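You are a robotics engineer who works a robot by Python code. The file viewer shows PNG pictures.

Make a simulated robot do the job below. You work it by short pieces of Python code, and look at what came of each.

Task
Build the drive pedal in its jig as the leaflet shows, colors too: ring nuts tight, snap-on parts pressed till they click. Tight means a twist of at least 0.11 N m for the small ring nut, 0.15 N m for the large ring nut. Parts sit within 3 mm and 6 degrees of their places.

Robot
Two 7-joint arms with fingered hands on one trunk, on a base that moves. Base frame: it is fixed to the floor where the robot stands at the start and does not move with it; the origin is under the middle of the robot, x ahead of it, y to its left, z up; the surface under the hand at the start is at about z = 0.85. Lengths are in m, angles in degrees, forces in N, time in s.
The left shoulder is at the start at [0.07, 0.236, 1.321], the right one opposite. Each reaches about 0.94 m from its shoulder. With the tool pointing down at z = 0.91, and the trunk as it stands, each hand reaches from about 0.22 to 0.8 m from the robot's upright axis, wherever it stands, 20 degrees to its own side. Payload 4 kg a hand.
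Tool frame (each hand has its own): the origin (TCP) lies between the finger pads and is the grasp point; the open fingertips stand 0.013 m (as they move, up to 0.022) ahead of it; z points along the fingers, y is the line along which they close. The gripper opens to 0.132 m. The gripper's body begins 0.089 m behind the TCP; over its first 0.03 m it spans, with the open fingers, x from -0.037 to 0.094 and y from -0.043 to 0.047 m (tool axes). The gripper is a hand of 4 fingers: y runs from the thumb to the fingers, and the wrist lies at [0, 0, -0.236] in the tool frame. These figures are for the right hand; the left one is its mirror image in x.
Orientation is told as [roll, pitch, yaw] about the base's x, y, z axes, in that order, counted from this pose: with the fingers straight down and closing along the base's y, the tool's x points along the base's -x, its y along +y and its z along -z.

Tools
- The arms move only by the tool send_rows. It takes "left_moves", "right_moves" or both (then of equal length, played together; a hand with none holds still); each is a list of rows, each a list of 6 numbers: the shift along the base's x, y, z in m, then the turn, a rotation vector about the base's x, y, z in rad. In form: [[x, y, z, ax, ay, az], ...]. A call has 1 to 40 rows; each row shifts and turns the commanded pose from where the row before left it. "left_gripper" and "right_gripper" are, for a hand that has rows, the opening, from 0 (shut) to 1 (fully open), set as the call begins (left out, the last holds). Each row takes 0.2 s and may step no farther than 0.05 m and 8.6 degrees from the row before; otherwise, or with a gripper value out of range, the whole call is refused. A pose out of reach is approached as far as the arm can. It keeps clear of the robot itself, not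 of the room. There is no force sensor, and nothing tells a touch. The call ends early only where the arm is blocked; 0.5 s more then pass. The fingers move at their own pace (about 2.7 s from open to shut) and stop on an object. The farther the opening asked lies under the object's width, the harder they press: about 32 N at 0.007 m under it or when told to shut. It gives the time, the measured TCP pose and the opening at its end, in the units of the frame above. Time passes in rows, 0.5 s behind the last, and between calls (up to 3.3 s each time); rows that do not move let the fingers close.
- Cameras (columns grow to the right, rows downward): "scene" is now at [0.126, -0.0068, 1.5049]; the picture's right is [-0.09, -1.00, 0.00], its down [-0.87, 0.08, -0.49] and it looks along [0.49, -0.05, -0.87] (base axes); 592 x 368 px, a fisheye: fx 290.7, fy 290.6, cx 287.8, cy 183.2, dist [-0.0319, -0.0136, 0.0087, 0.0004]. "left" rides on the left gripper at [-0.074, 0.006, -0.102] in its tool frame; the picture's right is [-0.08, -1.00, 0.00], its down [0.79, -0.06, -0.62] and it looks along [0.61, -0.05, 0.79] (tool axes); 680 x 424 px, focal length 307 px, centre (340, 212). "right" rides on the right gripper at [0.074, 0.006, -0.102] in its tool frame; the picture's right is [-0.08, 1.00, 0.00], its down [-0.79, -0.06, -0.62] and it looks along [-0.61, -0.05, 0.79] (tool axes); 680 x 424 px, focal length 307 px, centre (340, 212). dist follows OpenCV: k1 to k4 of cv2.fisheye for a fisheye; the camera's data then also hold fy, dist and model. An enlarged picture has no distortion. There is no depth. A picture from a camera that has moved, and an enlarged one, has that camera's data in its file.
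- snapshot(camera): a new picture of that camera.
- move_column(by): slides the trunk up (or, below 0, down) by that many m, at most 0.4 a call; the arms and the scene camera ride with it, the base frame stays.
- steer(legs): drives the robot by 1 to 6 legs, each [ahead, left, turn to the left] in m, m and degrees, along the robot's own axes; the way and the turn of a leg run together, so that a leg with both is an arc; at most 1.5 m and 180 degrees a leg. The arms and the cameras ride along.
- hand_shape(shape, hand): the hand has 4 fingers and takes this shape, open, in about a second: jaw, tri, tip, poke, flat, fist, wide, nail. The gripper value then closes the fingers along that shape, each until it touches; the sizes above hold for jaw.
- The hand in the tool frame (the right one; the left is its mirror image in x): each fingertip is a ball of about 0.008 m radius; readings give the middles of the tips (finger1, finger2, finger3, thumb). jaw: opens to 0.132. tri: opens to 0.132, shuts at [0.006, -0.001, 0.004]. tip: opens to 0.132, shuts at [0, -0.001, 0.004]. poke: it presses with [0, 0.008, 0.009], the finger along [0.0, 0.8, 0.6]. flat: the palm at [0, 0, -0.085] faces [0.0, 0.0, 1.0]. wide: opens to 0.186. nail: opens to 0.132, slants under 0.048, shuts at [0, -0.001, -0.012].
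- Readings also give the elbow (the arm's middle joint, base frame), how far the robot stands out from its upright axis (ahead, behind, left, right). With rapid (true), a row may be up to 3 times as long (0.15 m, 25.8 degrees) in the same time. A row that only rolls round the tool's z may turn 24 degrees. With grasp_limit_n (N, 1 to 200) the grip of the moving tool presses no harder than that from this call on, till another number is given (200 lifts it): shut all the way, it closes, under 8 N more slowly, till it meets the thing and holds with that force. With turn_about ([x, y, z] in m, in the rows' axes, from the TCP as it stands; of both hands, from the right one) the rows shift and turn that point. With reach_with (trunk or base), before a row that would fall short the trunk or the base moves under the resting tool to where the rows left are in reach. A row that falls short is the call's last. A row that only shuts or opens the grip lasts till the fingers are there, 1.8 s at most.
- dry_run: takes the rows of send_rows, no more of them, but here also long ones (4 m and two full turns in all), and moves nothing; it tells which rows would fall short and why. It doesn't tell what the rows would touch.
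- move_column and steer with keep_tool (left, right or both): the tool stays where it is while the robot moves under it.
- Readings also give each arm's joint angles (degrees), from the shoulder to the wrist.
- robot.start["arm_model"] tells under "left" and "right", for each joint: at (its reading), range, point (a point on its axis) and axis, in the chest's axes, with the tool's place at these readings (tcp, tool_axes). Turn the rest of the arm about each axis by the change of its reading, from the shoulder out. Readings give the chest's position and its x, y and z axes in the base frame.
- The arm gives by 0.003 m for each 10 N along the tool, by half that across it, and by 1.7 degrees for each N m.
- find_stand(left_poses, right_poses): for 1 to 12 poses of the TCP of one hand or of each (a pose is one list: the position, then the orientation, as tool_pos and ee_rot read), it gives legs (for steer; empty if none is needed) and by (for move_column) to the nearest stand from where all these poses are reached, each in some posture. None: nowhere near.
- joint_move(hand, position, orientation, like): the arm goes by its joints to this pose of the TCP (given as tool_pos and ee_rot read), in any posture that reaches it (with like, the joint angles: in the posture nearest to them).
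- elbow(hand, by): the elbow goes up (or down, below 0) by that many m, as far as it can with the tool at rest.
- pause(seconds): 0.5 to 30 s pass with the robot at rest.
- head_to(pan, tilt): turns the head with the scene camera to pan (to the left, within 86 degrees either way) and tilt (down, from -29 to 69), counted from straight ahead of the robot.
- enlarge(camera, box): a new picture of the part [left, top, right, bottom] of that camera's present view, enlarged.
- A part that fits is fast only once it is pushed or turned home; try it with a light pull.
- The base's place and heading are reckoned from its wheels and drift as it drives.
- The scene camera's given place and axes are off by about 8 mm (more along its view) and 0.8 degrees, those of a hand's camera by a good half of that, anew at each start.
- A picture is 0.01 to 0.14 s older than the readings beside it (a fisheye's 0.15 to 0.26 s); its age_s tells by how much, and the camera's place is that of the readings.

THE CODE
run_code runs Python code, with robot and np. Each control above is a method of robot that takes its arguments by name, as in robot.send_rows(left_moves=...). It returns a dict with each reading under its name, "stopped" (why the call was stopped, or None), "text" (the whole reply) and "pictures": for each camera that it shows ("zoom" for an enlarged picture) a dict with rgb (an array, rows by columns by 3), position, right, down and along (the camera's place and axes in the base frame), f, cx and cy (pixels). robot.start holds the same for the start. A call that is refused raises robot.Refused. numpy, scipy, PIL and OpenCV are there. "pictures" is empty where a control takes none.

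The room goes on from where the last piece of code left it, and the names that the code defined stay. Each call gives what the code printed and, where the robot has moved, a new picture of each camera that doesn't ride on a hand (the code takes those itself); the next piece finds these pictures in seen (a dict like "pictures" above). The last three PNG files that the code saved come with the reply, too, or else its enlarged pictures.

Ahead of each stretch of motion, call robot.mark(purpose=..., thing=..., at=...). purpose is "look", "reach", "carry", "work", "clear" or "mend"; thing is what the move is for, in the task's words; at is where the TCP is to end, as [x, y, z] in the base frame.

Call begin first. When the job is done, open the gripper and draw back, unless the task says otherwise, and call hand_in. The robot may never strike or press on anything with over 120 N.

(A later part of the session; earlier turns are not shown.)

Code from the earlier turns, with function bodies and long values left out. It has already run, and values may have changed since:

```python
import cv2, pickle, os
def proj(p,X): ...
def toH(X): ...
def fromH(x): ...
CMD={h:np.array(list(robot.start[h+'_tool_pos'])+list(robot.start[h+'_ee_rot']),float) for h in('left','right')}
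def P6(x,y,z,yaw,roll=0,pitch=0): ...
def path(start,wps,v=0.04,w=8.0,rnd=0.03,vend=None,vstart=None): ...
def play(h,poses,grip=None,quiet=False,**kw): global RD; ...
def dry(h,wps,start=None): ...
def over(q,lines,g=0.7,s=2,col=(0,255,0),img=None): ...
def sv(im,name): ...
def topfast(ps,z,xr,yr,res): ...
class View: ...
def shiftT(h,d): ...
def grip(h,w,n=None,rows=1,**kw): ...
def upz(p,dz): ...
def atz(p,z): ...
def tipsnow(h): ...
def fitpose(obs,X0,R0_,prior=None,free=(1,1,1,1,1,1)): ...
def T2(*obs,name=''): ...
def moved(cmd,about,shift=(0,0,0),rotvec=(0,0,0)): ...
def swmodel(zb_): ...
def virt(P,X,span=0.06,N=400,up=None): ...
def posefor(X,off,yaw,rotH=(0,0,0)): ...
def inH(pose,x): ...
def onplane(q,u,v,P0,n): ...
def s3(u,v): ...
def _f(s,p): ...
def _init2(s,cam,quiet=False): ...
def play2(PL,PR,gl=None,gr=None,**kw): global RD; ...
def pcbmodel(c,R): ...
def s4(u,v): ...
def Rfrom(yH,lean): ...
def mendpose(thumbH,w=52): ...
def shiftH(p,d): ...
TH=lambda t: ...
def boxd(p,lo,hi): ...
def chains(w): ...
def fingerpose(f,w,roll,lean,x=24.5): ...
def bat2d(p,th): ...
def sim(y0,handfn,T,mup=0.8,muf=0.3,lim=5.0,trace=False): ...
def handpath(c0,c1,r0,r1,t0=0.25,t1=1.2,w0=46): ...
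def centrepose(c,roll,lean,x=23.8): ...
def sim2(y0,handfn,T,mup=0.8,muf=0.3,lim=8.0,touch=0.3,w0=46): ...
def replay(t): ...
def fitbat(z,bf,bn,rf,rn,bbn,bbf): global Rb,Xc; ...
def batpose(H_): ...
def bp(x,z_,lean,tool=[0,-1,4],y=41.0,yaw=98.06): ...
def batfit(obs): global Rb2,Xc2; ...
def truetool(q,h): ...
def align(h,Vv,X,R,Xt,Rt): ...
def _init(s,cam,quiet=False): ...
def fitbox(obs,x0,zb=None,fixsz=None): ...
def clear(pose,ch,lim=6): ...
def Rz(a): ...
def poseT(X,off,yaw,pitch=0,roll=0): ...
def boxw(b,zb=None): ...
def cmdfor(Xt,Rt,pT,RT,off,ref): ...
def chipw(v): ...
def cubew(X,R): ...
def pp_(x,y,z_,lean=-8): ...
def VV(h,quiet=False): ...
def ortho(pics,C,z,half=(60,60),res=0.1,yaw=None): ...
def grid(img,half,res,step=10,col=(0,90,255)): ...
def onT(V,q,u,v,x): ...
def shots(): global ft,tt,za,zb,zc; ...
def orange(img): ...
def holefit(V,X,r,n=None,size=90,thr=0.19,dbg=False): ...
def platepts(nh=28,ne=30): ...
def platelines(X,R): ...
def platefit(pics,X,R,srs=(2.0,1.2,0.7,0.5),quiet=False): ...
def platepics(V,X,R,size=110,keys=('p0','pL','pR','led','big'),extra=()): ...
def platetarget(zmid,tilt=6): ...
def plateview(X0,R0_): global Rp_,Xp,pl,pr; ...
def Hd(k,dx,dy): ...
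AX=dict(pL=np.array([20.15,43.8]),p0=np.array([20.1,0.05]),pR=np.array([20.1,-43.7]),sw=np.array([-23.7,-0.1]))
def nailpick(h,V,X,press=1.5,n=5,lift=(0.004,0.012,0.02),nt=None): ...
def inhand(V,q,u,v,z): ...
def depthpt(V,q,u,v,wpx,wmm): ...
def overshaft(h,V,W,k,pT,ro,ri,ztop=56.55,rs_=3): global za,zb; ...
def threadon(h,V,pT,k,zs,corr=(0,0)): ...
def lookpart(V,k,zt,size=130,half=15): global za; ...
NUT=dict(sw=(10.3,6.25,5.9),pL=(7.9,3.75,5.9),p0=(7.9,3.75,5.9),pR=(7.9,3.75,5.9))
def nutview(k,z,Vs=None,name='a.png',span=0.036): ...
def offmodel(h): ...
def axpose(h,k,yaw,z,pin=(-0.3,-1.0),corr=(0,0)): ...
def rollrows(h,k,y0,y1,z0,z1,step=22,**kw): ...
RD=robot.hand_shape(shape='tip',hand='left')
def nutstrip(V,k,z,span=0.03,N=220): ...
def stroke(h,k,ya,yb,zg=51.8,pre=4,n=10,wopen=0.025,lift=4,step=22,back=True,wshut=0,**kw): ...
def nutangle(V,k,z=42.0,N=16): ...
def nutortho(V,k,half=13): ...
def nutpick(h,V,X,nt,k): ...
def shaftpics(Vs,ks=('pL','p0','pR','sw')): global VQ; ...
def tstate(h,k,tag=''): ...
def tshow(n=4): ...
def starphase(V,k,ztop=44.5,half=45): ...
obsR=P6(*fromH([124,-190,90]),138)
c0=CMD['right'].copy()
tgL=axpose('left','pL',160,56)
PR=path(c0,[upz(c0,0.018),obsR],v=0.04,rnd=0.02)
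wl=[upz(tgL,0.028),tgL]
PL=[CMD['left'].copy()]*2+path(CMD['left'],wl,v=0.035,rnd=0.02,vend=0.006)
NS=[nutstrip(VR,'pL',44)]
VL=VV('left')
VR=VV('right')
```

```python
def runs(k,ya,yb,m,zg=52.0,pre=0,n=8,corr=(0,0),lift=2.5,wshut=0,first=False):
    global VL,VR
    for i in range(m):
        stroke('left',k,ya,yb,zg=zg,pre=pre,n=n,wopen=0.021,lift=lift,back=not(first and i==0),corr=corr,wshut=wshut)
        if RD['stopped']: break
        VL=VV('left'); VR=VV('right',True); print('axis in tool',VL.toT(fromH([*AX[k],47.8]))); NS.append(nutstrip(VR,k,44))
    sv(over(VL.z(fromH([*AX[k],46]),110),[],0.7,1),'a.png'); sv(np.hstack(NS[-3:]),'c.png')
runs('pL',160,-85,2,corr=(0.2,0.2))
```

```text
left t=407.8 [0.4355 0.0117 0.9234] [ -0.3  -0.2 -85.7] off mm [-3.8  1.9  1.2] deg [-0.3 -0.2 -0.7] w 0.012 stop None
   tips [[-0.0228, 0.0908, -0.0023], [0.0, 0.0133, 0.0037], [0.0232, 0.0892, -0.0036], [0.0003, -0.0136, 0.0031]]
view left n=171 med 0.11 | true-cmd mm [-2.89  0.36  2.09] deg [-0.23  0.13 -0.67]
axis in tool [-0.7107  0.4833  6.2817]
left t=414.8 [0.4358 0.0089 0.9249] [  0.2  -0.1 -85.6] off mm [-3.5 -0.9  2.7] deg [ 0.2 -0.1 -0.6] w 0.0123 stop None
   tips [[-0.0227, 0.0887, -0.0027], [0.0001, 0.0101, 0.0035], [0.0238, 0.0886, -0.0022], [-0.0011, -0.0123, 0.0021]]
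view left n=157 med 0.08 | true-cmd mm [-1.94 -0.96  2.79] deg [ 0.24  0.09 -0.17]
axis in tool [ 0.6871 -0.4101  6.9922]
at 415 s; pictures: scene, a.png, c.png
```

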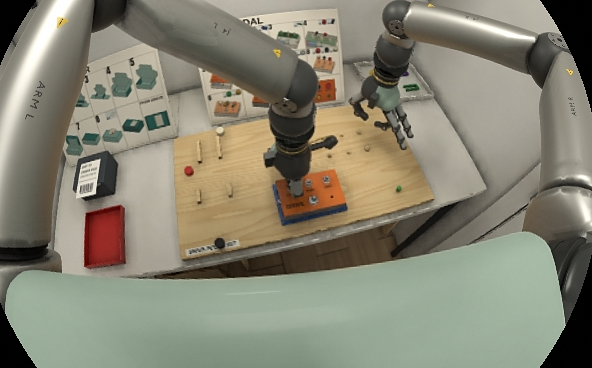

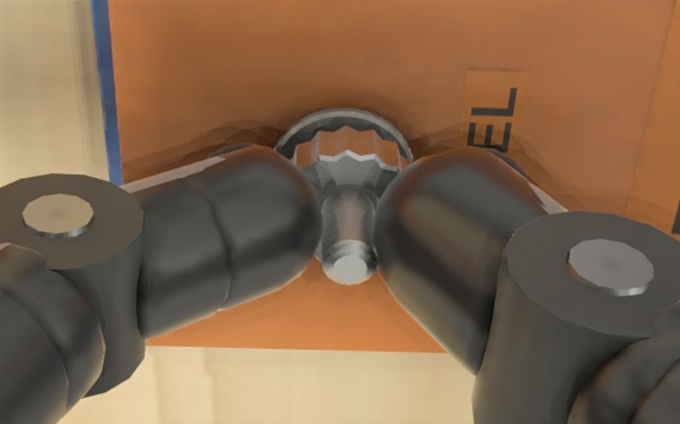

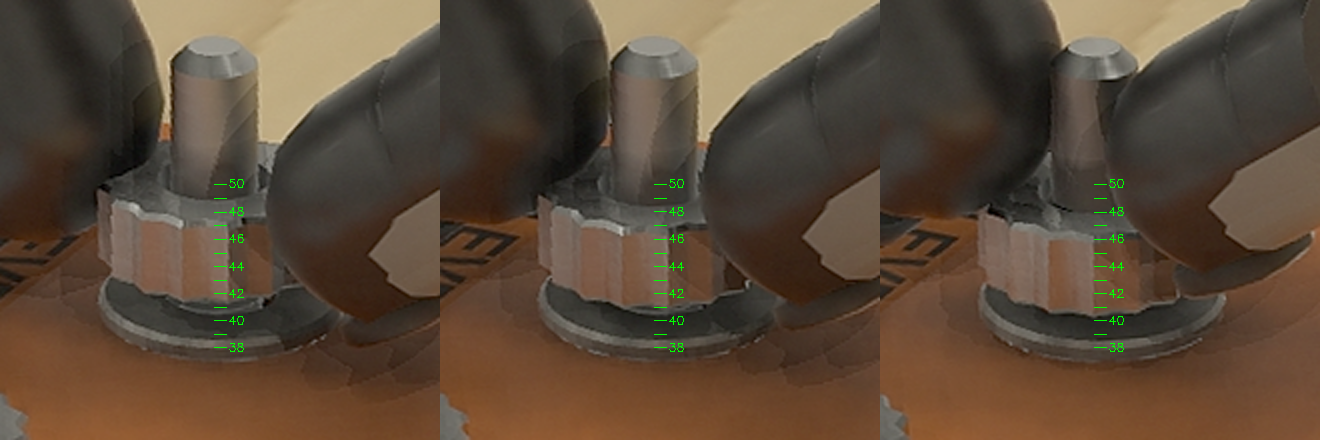

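```python
def stroke2(h,k,ya,yb,zg=52.0,pre=1.0,n=8,wopen=0.021,lift=2.5,step=22,back=True,wshut=0.008,**kw):
    if back:
        y0=CMD[h][5]; zz=zg+lift
        ps=[axpose(h,k,y0,zg+1.0,**kw)]+rollrows(h,k,y0,ya,zz,zz,step=24,**kw); ps[-1]=axpose(h,k,ya,zg+0.8,**kw); ps.append(axpose(h,k,ya,zg,**kw))
        play(h,ps,grip=wopen,rapid=True,quiet=True)
        if RD['stopped']: return
    rr=rollrows(h,k,ya,yb,zg-pre,zg-pre,step=step,**kw); rr[0][2]+=pre*0.0006; rr[1][2]+=pre*0.0003
    play(h,[axpose(h,k,ya,zg,**kw)]*2+rr,grip=wshut,grasp_limit_n=n,rapid=True); print('   tips',RD[h+'_fingertips'][1::2])
def runs(k,ya,yb,m,first=False,**kw):
    global VL,VR
    for i in range(m):
        stroke2('left',k,ya,yb,back=not(first and i==0),**kw)
        if RD['stopped']: break
        VL=VV('left'); VR=VV('right',True); print('axis in tool',VL.toT(fromH([*AX[k],47.8]))); NS.append(nutstrip(VR,k,44))
    sv(over(VL.z(fromH([*AX[k],46]),110),[],0.7,1),'a.png'); sv(np.hstack(NS[-3:]),'c.png')
runs('pL',160,-85,2,corr=(0.2,0.2),pre=1.0,wshut=0.008)
```

```text
left t=421.8 [0.4349 0.0085 0.9238] [  0.    0.1 -85.6] off mm [-4.4 -1.3  2.6] deg [ 0.   0.1 -0.6] w 0.0121 stop None
   tips [[0.0, 0.0124, 0.0045], [-0.0005, -0.0151, 0.0032]]
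view left n=202 med 0.10 | true-cmd mm [-2.25  0.18  1.62] deg [0.07 0.15 0.02]
axis in tool [-0.4737 -0.1805  4.8181]
left t=428.8 [0.4366 0.0099 0.9258] [  0.1   0.1 -85.3] off mm [-2.7  0.1  4.6] deg [ 0.1  0.1 -0.3] w 0.0122 stop None
   tips [[0.0, 0.008, 0.0024], [-0.0002, -0.0123, 0.0031]]
view left n=158 med 0.12 | true-cmd mm [-1.37  0.47  3.38] deg [ 0.18  0.18 -0.03]
axis in tool [-0.6997 -1.0901  6.5704]
at 429 s; pictures: scene, a.png, c.png
```

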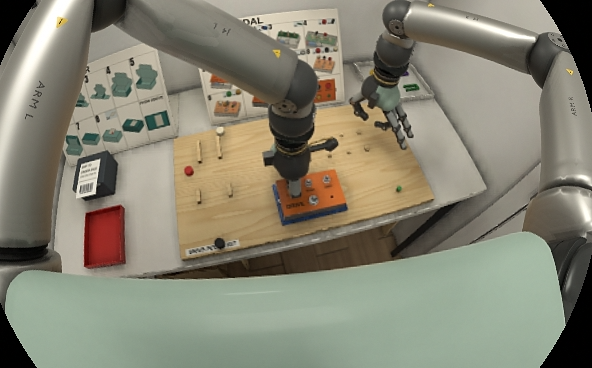

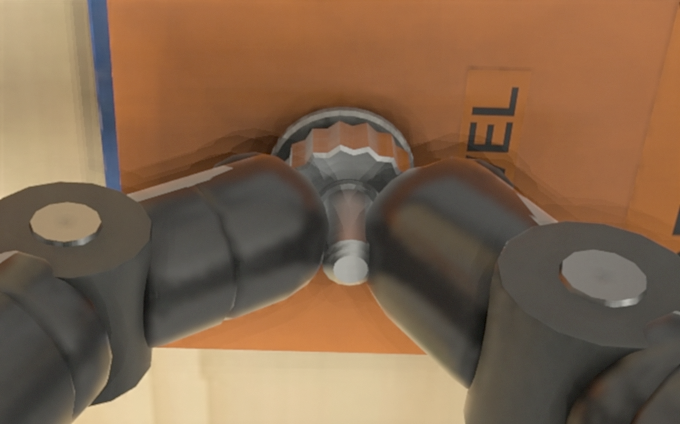

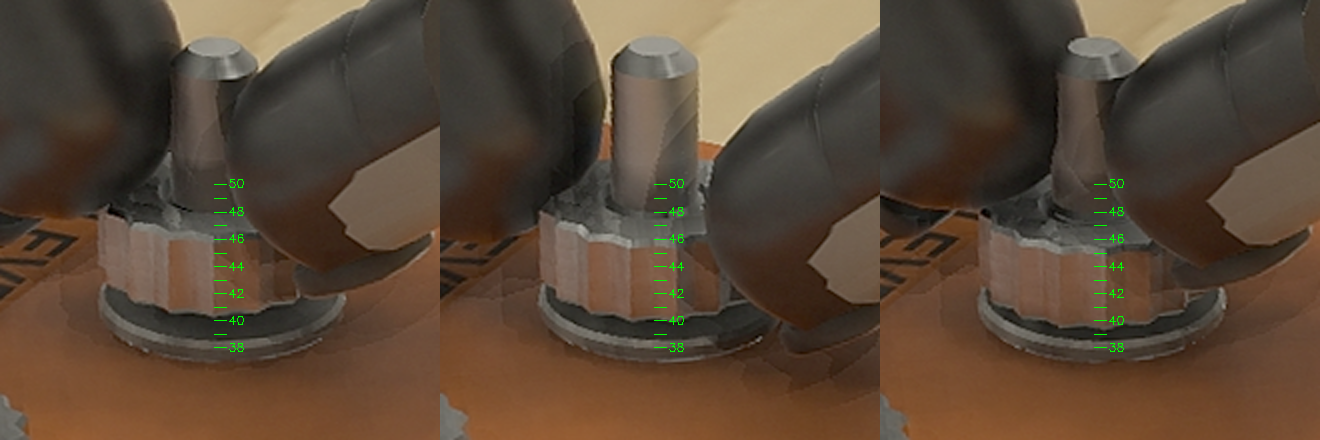

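```python
runs('pL',160,-85,2,corr=(0.2,0.2),pre=1.5,wshut=0.0105,n=8)
```

```text
left t=435.8 [0.4361 0.0101 0.9242] [  0.3  -0.1 -85.6] off mm [-3.2  0.3  3.5] deg [ 0.3 -0.1 -0.6] w 0.0116 stop None
   tips [[-0.0004, 0.0092, 0.003], [0.0004, -0.0123, 0.0023]]
view left n=167 med 0.10 | true-cmd mm [-1.39 -0.17  3.62] deg [ 0.21  0.08 -0.47]
axis in tool [-0.0622 -1.0189  6.3145]
left t=442.8 [0.4361 0.0087 0.9252] [  0.   -0.2 -85.4] off mm [-3.2 -1.1  4.5] deg [ 0.  -0.2 -0.4] w 0.0108 stop None
   tips [[0.0003, 0.0093, 0.0029], [0.0007, -0.0115, 0.0023]]
view left n=211 med 0.10 | true-cmd mm [-1.25 -1.01  3.79] deg [ 0.   -0.09 -0.48]
axis in tool [ 0.8031 -1.0684  6.4874]
at 443 s; pictures: scene, a.png, c.png
```

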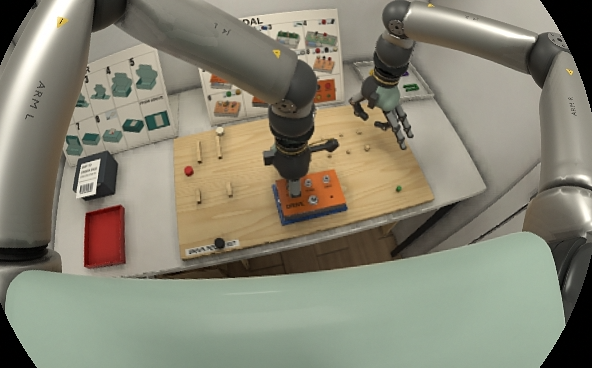

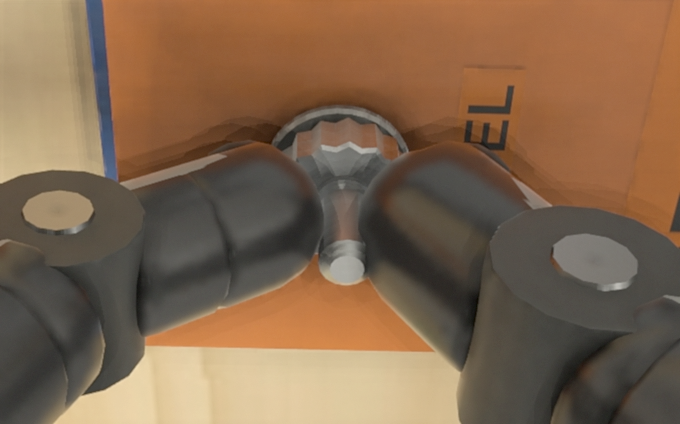

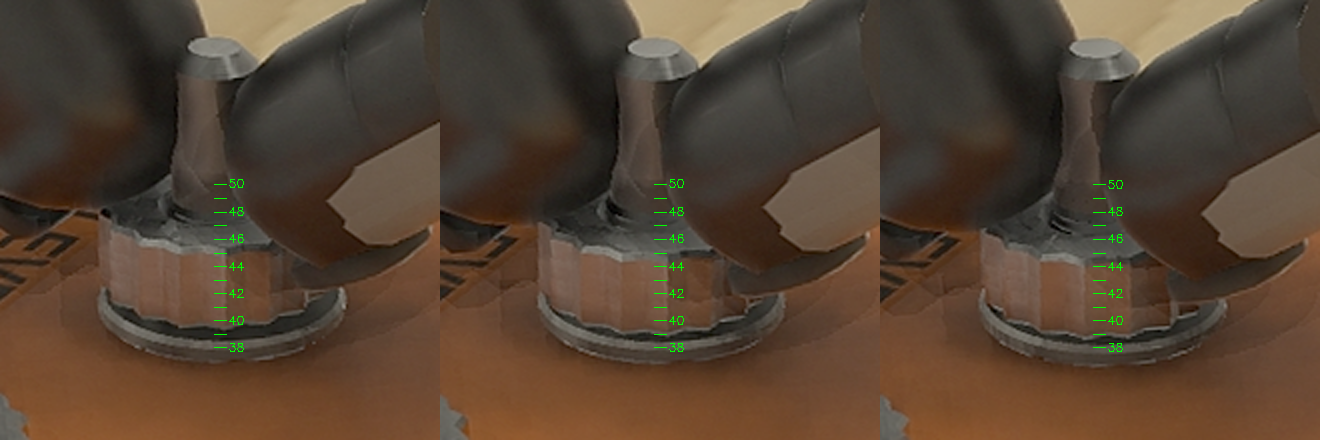

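```python
def gapview(V,k,span=0.024,N=330):
    X=fromH([*AX[k],41.5]); q=virt([V.z(X,60)],X,span,N,up=[0,0,1]); im=over(q,[],0.6); ro=NUT[k][0]
    d=q['position']-X; d[2]=0; d/=np.linalg.norm(d)
    for zz in np.arange(37,47,0.5):
        u,v=proj(q,fromH([*AX[k],zz])+d*(ro-0.3)/1000)[0]*2; w_=8 if zz%1==0 else 3; cv2.line(im,(int(u-w_),int(round(v))),(int(u+w_),int(round(v))),(0,255,0),1)
        if zz%1==0: cv2.putText(im,'%d'%zz,(int(u+10),int(v+4)),0,0.4,(0,255,0),1)
    return im
sv(np.hstack([gapview(VR,'pL'),gapview(VR,'sw',0.03)]),'a.png'); sv(np.hstack([gapview(VL,'pL'),gapview(VR,'p0')]),'b.png')
```

```text
at 443 s; pictures: a.png, b.png
```

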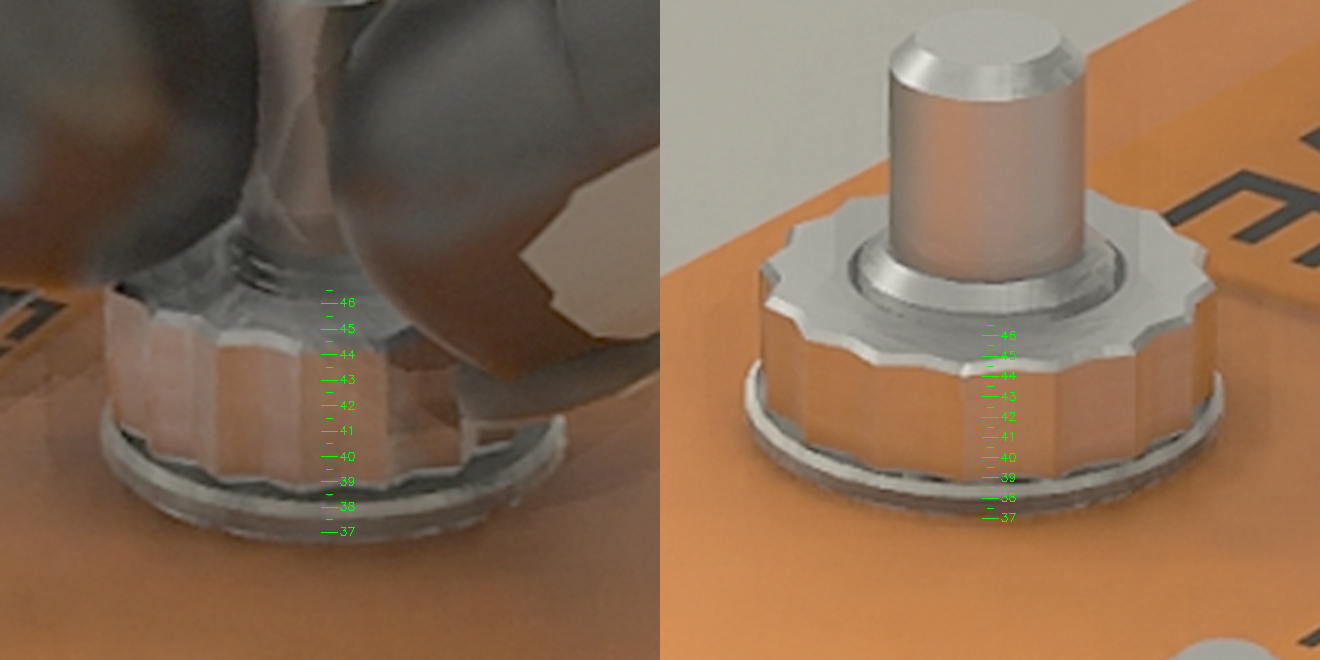

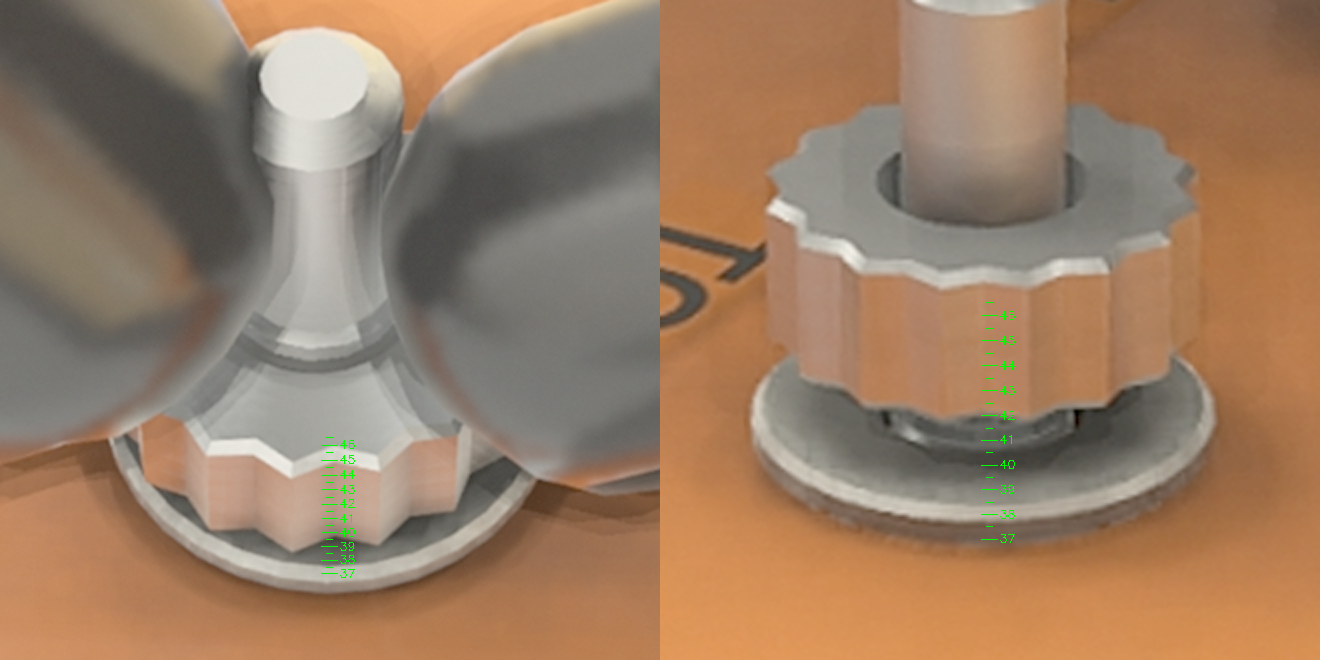

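```python
def hop(k0,k1,yb,zend=53.5,corr=(0,0)):
    c0=CMD['left'].copy(); y0=c0[5]; n=int(np.ceil(abs(yb-y0)/24))+1; ps=[]
    e=axpose('left',k1,yb,zend,corr=corr)
    zs=np.interp(np.arange(1,n+1),[0,1,2,3,4,n-4,n-3,n-2,n-1,n],[52,54,62,72,78,78,74,66,58,zend])
    ss=np.interp(np.arange(1,n+1),[0,3.5,n-3.5,n],[0,0,1,1]); ss=ss*ss*(3-2*ss)
    wts=np.ones(n); wts[0]=0.4; wts[-1]=0.6; ys=y0+(yb-y0)*np.cumsum(wts)/wts.sum()
    for z,s_,y in zip(zs,ss,ys):
        a=axpose('left',k0,y,z); b=axpose('left',k1,y,z,corr=corr); ps.append(a+(b-a)*s_)
    return [upz(c0,0.001)]+ps
ps=hop('pL','p0',243,corr=(0.2,0.2))
print(np.round([np.r_[toH(p[:3]),p[5]] for p in ps],1)); r=dry('left',ps)
```

```text
[[ 21.9  43.6  51.5 -85. ]
 [ 21.7  43.5  54.  -75.6]
 [ 21.8  43.9  62.  -52.2]
 [ 21.8  44.3  72.  -28.8]
 [ 21.5  44.2  78.   -5.3]
 [ 21.2  40.8  78.   18.1]
 [ 20.9  34.8  78.   41.5]
 [ 20.5  27.1  78.   64.9]
 [ 20.2  18.7  78.   88.4]
 [ 20.   10.8  78.  111.8]
 [ 20.    4.3  78.  135.2]
 [ 20.2   0.4  78.  158.7]
 [ 20.4  -0.4  74.  182.1]
 [ 20.8  -0.6  66.  205.5]
 [ 21.2  -0.6  58.  228.9]
 [ 21.4  -0.5  53.5 243. ]]
every row is in reach
left fingertips at the last pose, as now bent (base frame): [[0.507, -0.094, 0.924], [0.449, -0.038, 0.921], [0.528, -0.053, 0.925], [0.431, -0.028, 0.922]]
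at 443 s; pictures: scene
```

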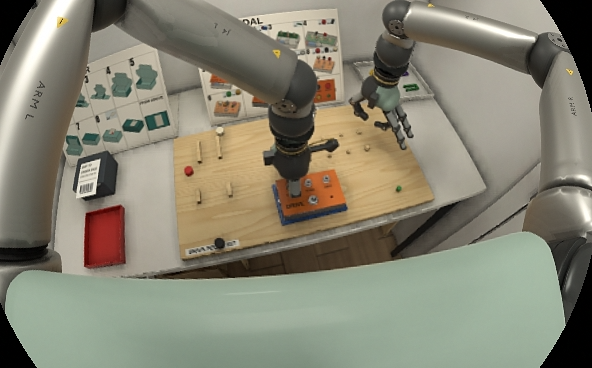

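```python
robot.mark(purpose='reach',thing='small ring nut',at=[float(x) for x in ps[-1][:3]])
play('left',ps+[axpose('left','p0',243,52.0,corr=(0.2,0.2))],grip=0.021,rapid=True)
VL=VV('left'); VR=VV('right'); print('axis in tool',VL.toT(fromH([*AX['p0'],47.8])),RD['left_fingertips'])
sv(over(VL.z(fromH([*AX['p0'],47.8]),110),[],0.7,1),'a.png'); NS=[nutstrip(VR,'p0',44)]; sv(np.hstack([gapview(VR,'pL'),gapview(VR,'p0')]),'c.png')
```

```text
left t=446.7 [ 0.4425 -0.0325  0.9222] [  -0.2   -0.2 -117.2] off mm [-2.5  1.4  0. ] deg [-0.2 -0.2 -0.2] w 0.0219 stop None
view left n=243 med 0.14 | true-cmd mm [-1.55  0.4   0.42] deg [-0.22  0.03 -0.17]
view right n=681 med 0.08 | true-cmd mm [-0.67  0.72 -0.86] deg [ 0.02 -0.14  0.26]
axis in tool [-0.4796 -0.2661  4.6161] [[-0.023, 0.1021, -0.012], [-0.0004, 0.0185, 0.005], [0.0237, 0.1031, -0.0121], [-0.0003, -0.0214, 0.0023]]
at 447 s; pictures: scene, a.png, c.png
```

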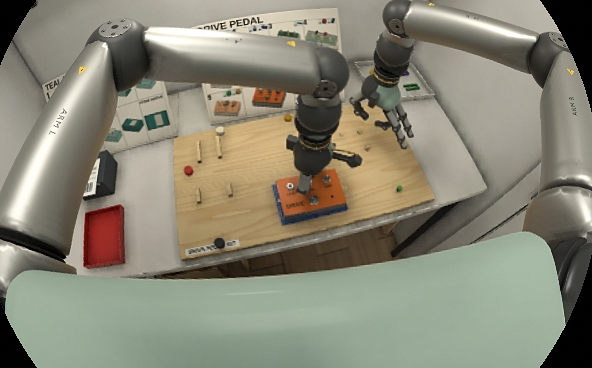

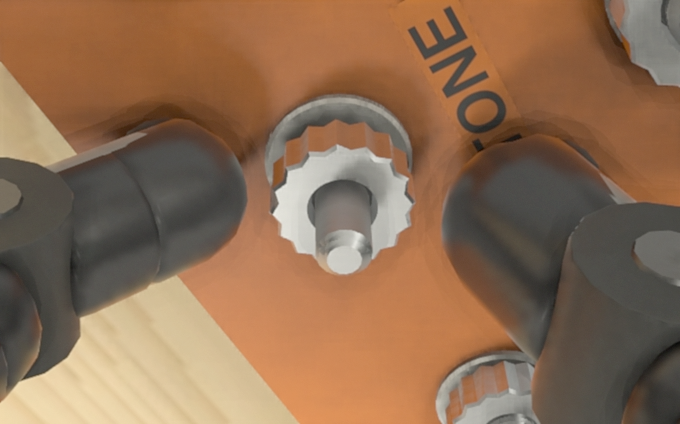

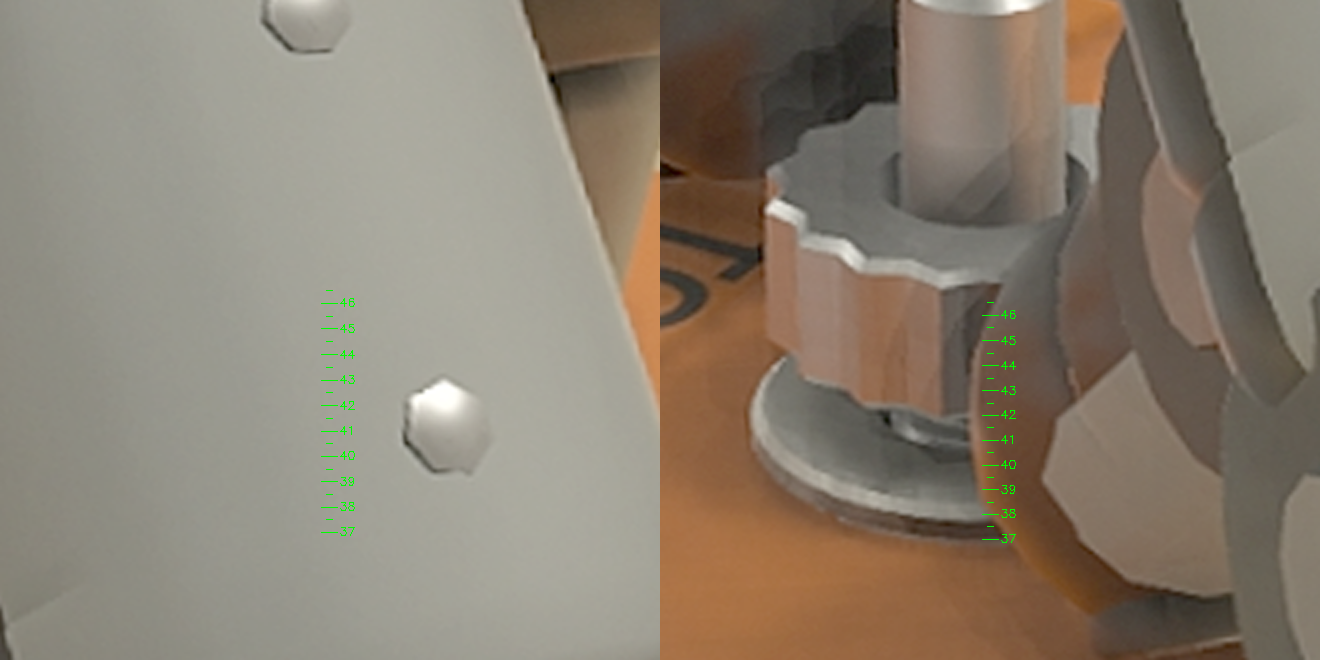

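```python
robot.mark(purpose='work',thing='small ring nut',at=[float(x) for x in CMD['left'][:3]])
runs('p0',243,-85,2,first=True,corr=(0.2,0.2),pre=0.5,wshut=0.008,n=8,step=23.5)
```

```text
left t=451.2 [ 0.4429 -0.0324  0.9226] [  0.1  -0.2 -85.3] off mm [-2.4  1.1  0.9] deg [ 0.1 -0.2 -0.3] w 0.0127 stop None
   tips [[-0.0002, 0.0129, 0.0046], [0.0002, -0.0159, 0.003]]
view left n=219 med 0.10 | true-cmd mm [-2.31  0.53  1.14] deg [ 0.18  0.25 -0.4 ]
axis in tool [-0.8415 -0.154   4.8348]
left t=459.4 [ 0.4412 -0.0333  0.9261] [  0.1   0.  -85.7] off mm [-4.1  0.2  4.4] deg [ 0.1  0.  -0.7] w 0.0093 stop None
   tips [[-0.0011, 0.0094, 0.0032], [0.0, -0.0106, 0.0017]]
view left n=204 med 0.11 | true-cmd mm [-1.9  -0.08  4.09] deg [ 0.2   0.13 -0.74]
axis in tool [-0.1994 -0.5191  7.7908]
at 459 s; pictures: scene, a.png, c.png
```

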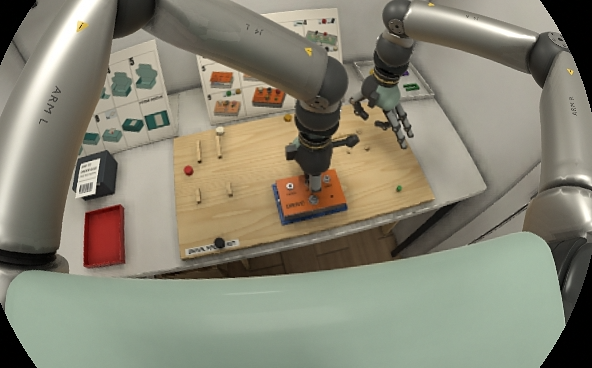

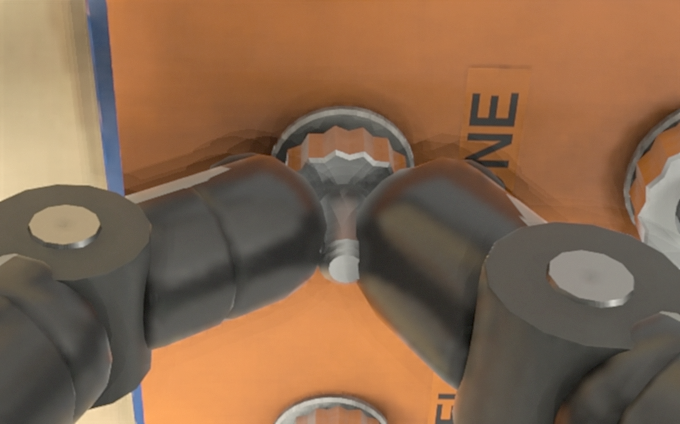

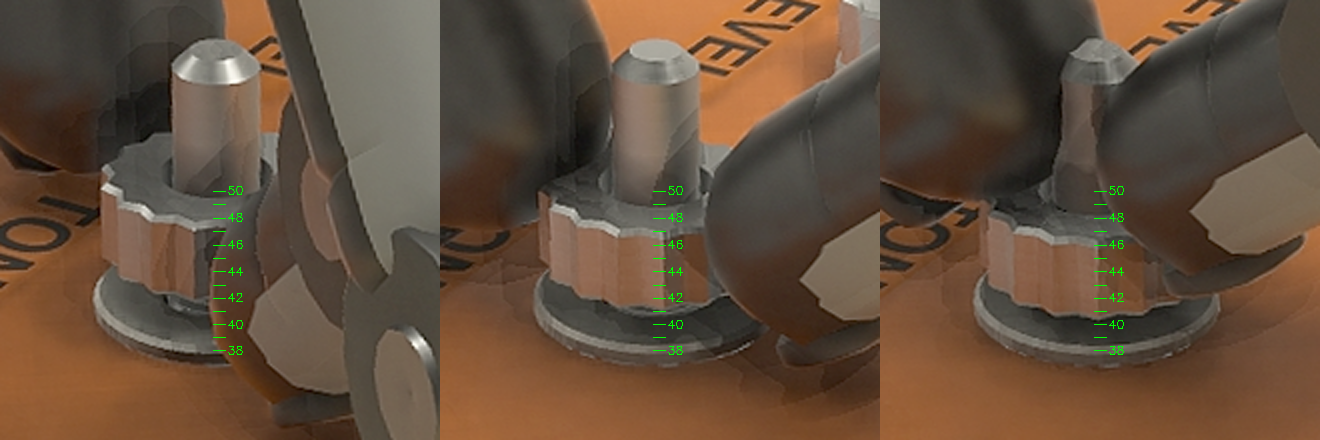

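```python
runs('p0',243,-85,1,corr=(0.2,0.0),pre=1.0,wshut=0.009,n=5,step=23.5)
```

```text
left t=467.5 [ 0.442  -0.0332  0.9229] [  0.    0.  -85.5] off mm [-3.4  0.5  1.7] deg [ 0.   0.  -0.5] w 0.0124 stop None
   tips [[-0.0002, 0.0116, 0.0045], [0.0001, -0.0138, 0.0027]]
view left n=214 med 0.10 | true-cmd mm [-2.09 -0.12  2.48] deg [-0.02  0.17 -0.54]
axis in tool [ 0.0288 -0.3151  5.6766]
at 468 s; pictures: scene, a.png, c.png
```

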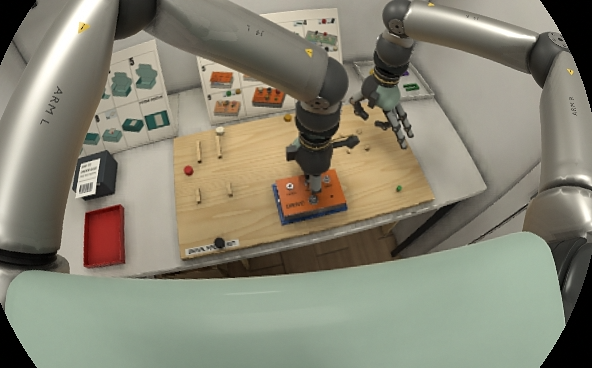

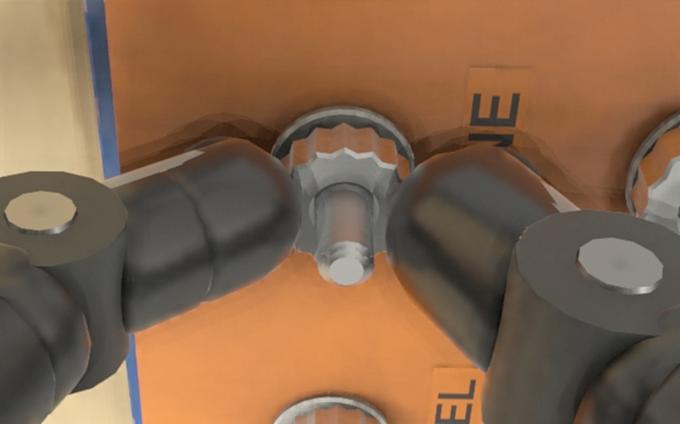

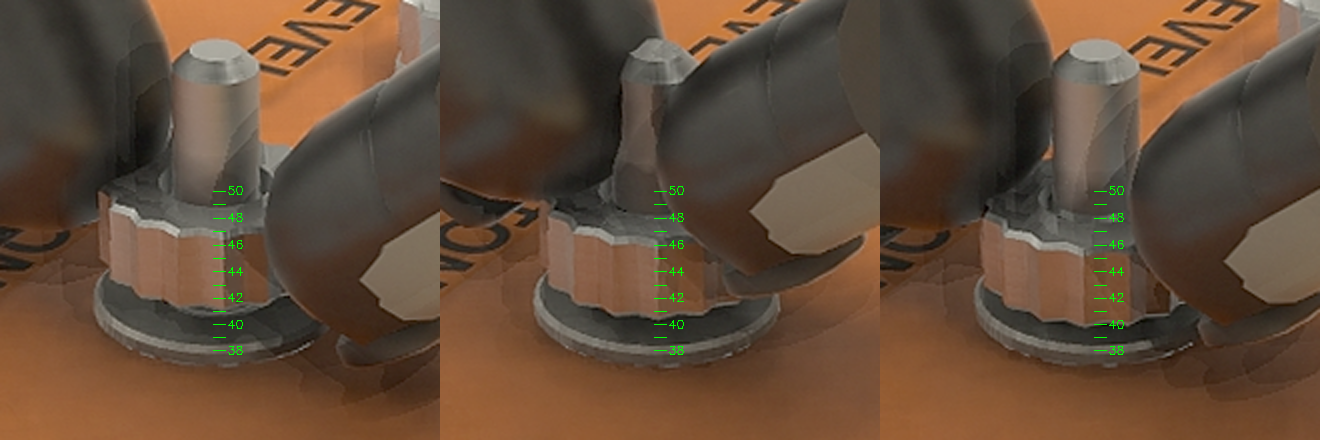

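```python
runs('p0',243,-85,2,corr=(0.2,0.0),pre=1.3,wshut=0.009,n=5,step=23.5)
sv(np.hstack([gapview(VR,'p0'),gapview(VL,'p0')]),'b.png')
```

```text
left t=475.8 [ 0.4426 -0.034   0.9237] [ -0.1  -0.1 -85.7] off mm [-2.8 -0.3  2.8] deg [-0.1 -0.1 -0.7] w 0.0125 stop None
   tips [[0.0002, 0.012, 0.0059], [-0.0009, -0.0142, 0.0027]]
view left n=219 med 0.10 | true-cmd mm [-2.03  0.58  1.91] deg [-0.15 -0.06 -0.65]
axis in tool [-0.6489 -0.416   4.8104]
left t=484.2 [ 0.4423 -0.0347  0.9256] [ -0.1   0.  -85.6] off mm [-3.1 -1.   4.7] deg [-0.1  0.  -0.6] w 0.0099 stop None
   tips [[-0.0002, 0.0086, 0.0029], [-0.0006, -0.0121, 0.0027]]
view left n=244 med 0.12 | true-cmd mm [-1.46 -0.51  4.24] deg [-0.04  0.21 -0.59]
axis in tool [ 0.4517 -0.9092  7.1397]
at 484 s; pictures: scene, a.png, c.png, b.png
```

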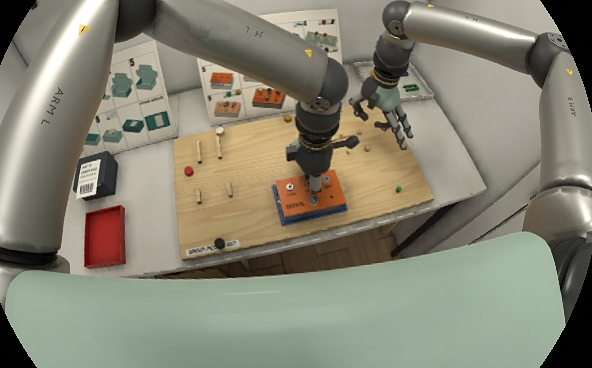

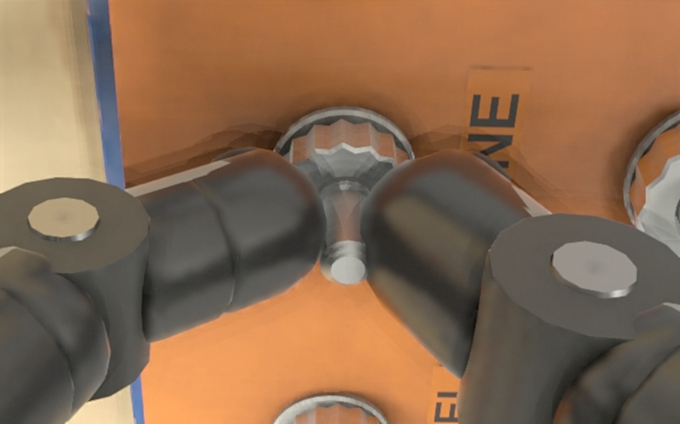

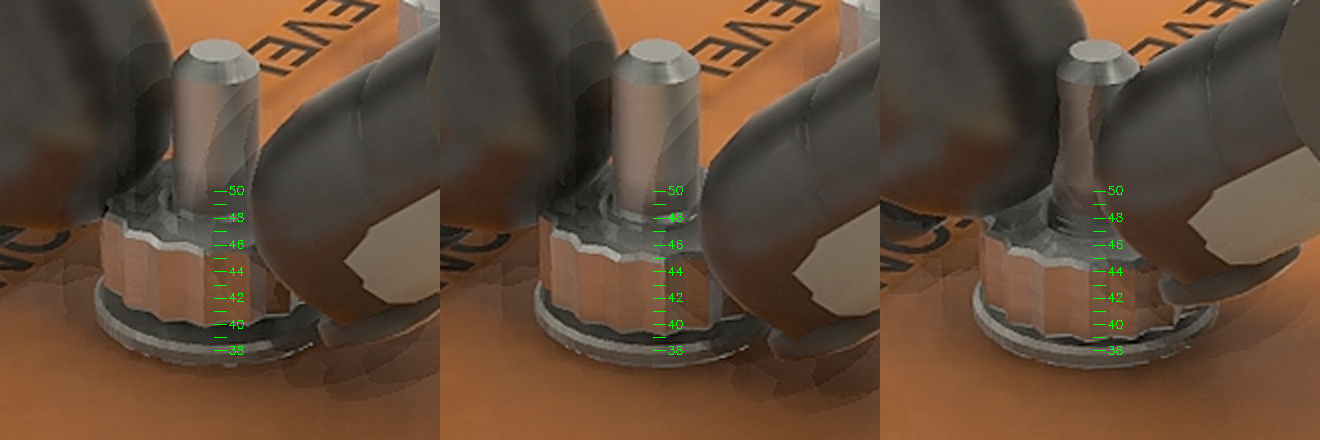

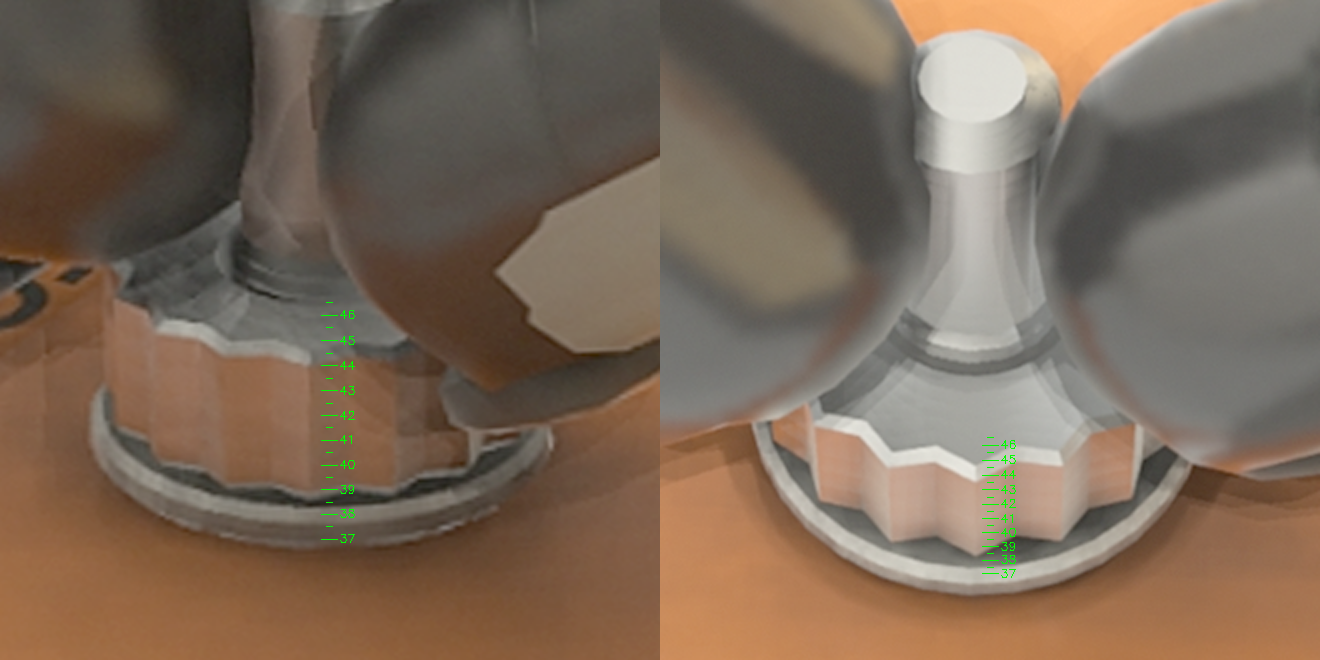

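```python
ps=hop('p0','pR',243,corr=(0.2,0.1)); r=dry('left',ps)
if 'every row is in reach' in r['text']:
    robot.mark(purpose='reach',thing='small ring nut',at=[float(x) for x in ps[-1][:3]])
    play('left',ps+[axpose('left','pR',243,52.0,corr=(0.2,0.1))],grip=0.021,rapid=True)
    VL=VV('left'); VR=VV('right'); print('axis in tool',VL.toT(fromH([*AX['pR'],47.8])),RD['left_fingertips'])
    sv(over(VL.z(fromH([*AX['pR'],47.8]),110),[],0.7,1),'a.png'); NS=[nutstrip(VR,'pR',44)]
```

```text
every row is in reach
left fingertips at the last pose, as now bent (base frame): [[0.512, -0.136, 0.923], [0.455, -0.081, 0.921], [0.533, -0.095, 0.924], [0.437, -0.071, 0.922]]
left t=487.9 [ 0.4488 -0.0778  0.9218] [  -0.3    0.  -117.4] off mm [-2.3 -0.5 -0.4] deg [-0.3  0.  -0.4] w 0.0211 stop None
view left n=272 med 0.11 | true-cmd mm [-1.25  0.57  0.78] deg [-0.4   0.16 -0.23]
view right n=756 med 0.09 | true-cmd mm [-0.52  0.67 -1.18] deg [ 0.05 -0.14  0.26]
axis in tool [-0.6947 -0.4914  4.9823] [[-0.0232, 0.1029, -0.0116], [0.0002, 0.0178, 0.0052], [0.0232, 0.1006, -0.011], [-0.0005, -0.0195, 0.0028]]
at 488 s; pictures: scene, a.png
```

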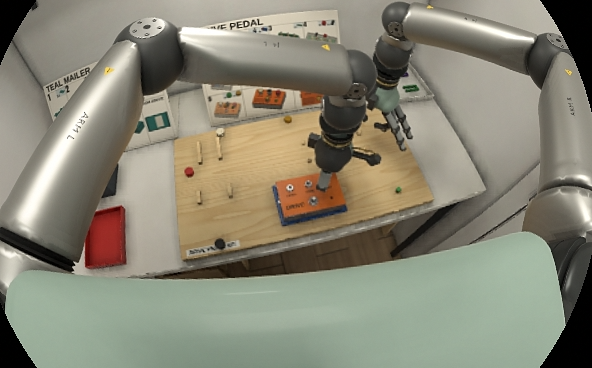

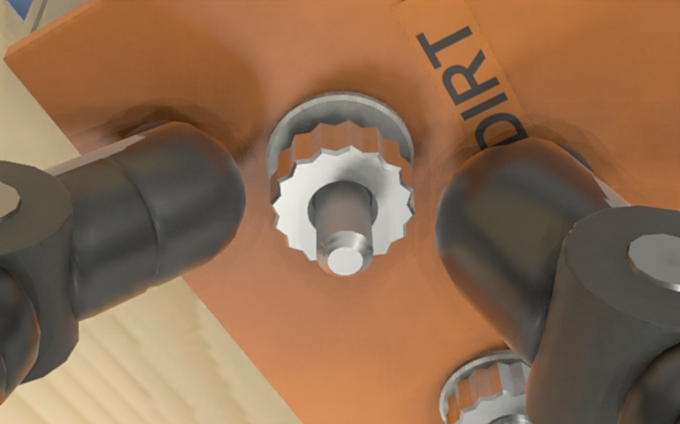

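```python
robot.mark(purpose='work',thing='small ring nut',at=[float(x) for x in CMD['left'][:3]])
runs('pR',243,36,3,first=True,corr=(0.2,0.0),pre=0.6,wshut=0.009,n=5,step=23.5)
```

```text
left t=491.2 [ 0.4483 -0.0748  0.9219] [ 0.1 -0.1 35.3] off mm [-2.2  0.8  0.3] deg [ 0.1 -0.1 -0.7] w 0.013 stop None
   tips [[-0.0007, 0.0131, 0.0052], [0.0004, -0.0158, 0.0027]]
view left n=268 med 0.06 | true-cmd mm [-2.29 -0.43  1.52] deg [ 0.14 -0.15 -0.48]
axis in tool [-0.048  -1.3898  5.1204]
left t=497.4 [ 0.4472 -0.0743  0.9219] [ 0.  -0.1 35.4] off mm [-3.3  1.3  0.3] deg [ 0.  -0.1 -0.6] w 0.0135 stop None
   tips [[0.0001, 0.0129, 0.0054], [-0.0002, -0.016, 0.0032]]
view left n=257 med 0.05 | true-cmd mm [-3.35 -0.56  1.09] deg [ 0.08  0.11 -0.48]
axis in tool [-1.0075 -1.8925  4.6894]
left t=503.6 [ 0.4463 -0.0742  0.923 ] [ 0.1 -0.2 35.4] off mm [-4.2  1.4  1.4] deg [ 0.1 -0.2 -0.6] w 0.0123 stop None
   tips [[0.0005, 0.0117, 0.0049], [0.0003, -0.0155, 0.0026]]
view left n=262 med 0.06 | true-cmd mm [-3.46 -0.52  1.35] deg [ 0.1  -0.13 -0.53]
axis in tool [-1.0546 -1.9881  4.9466]
at 504 s; pictures: scene, a.png, c.png
```

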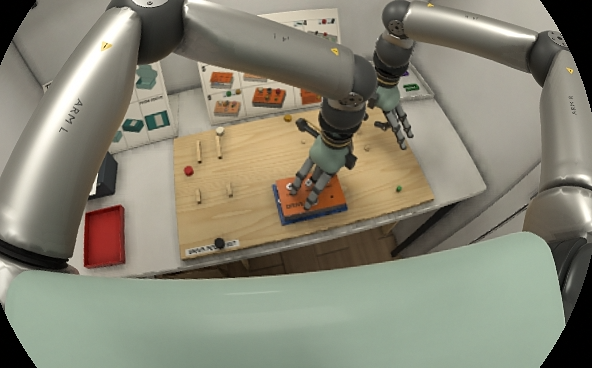

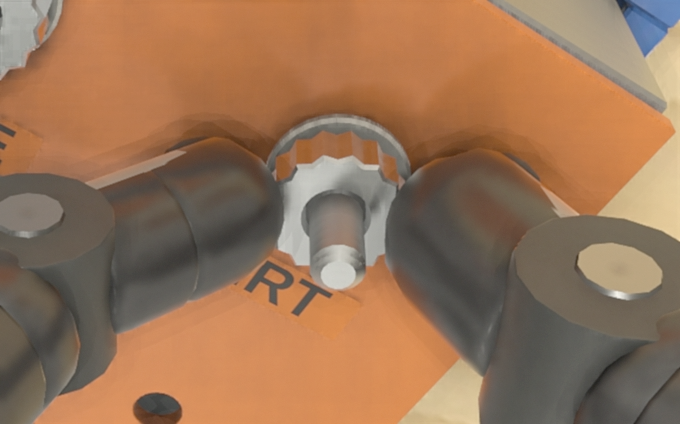

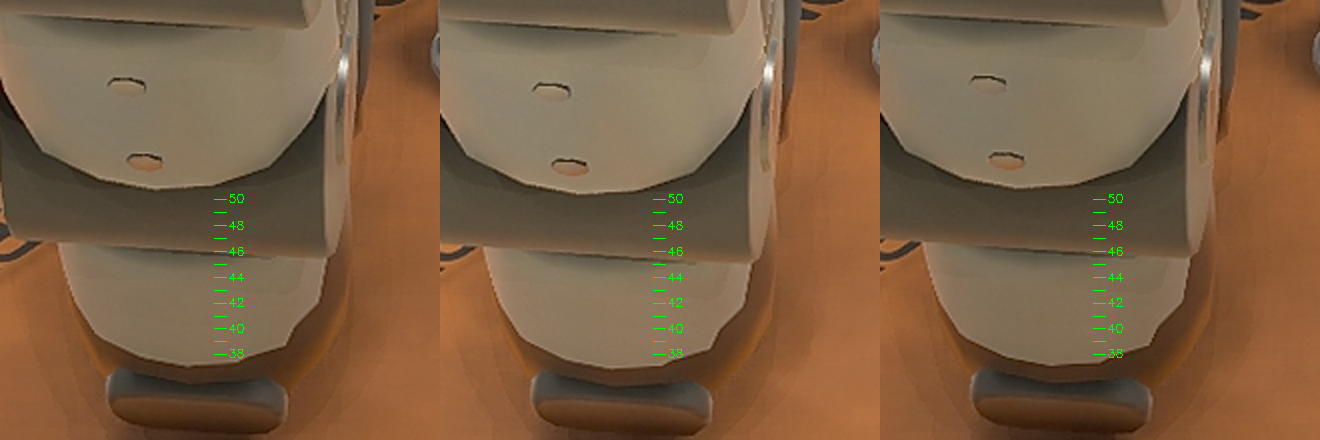

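```python
sv(np.hstack([gapview(VL,'pR'),gapview(VL,'p0')]),'b.png')
```

```text
at 504 s; pictures: b.png
```

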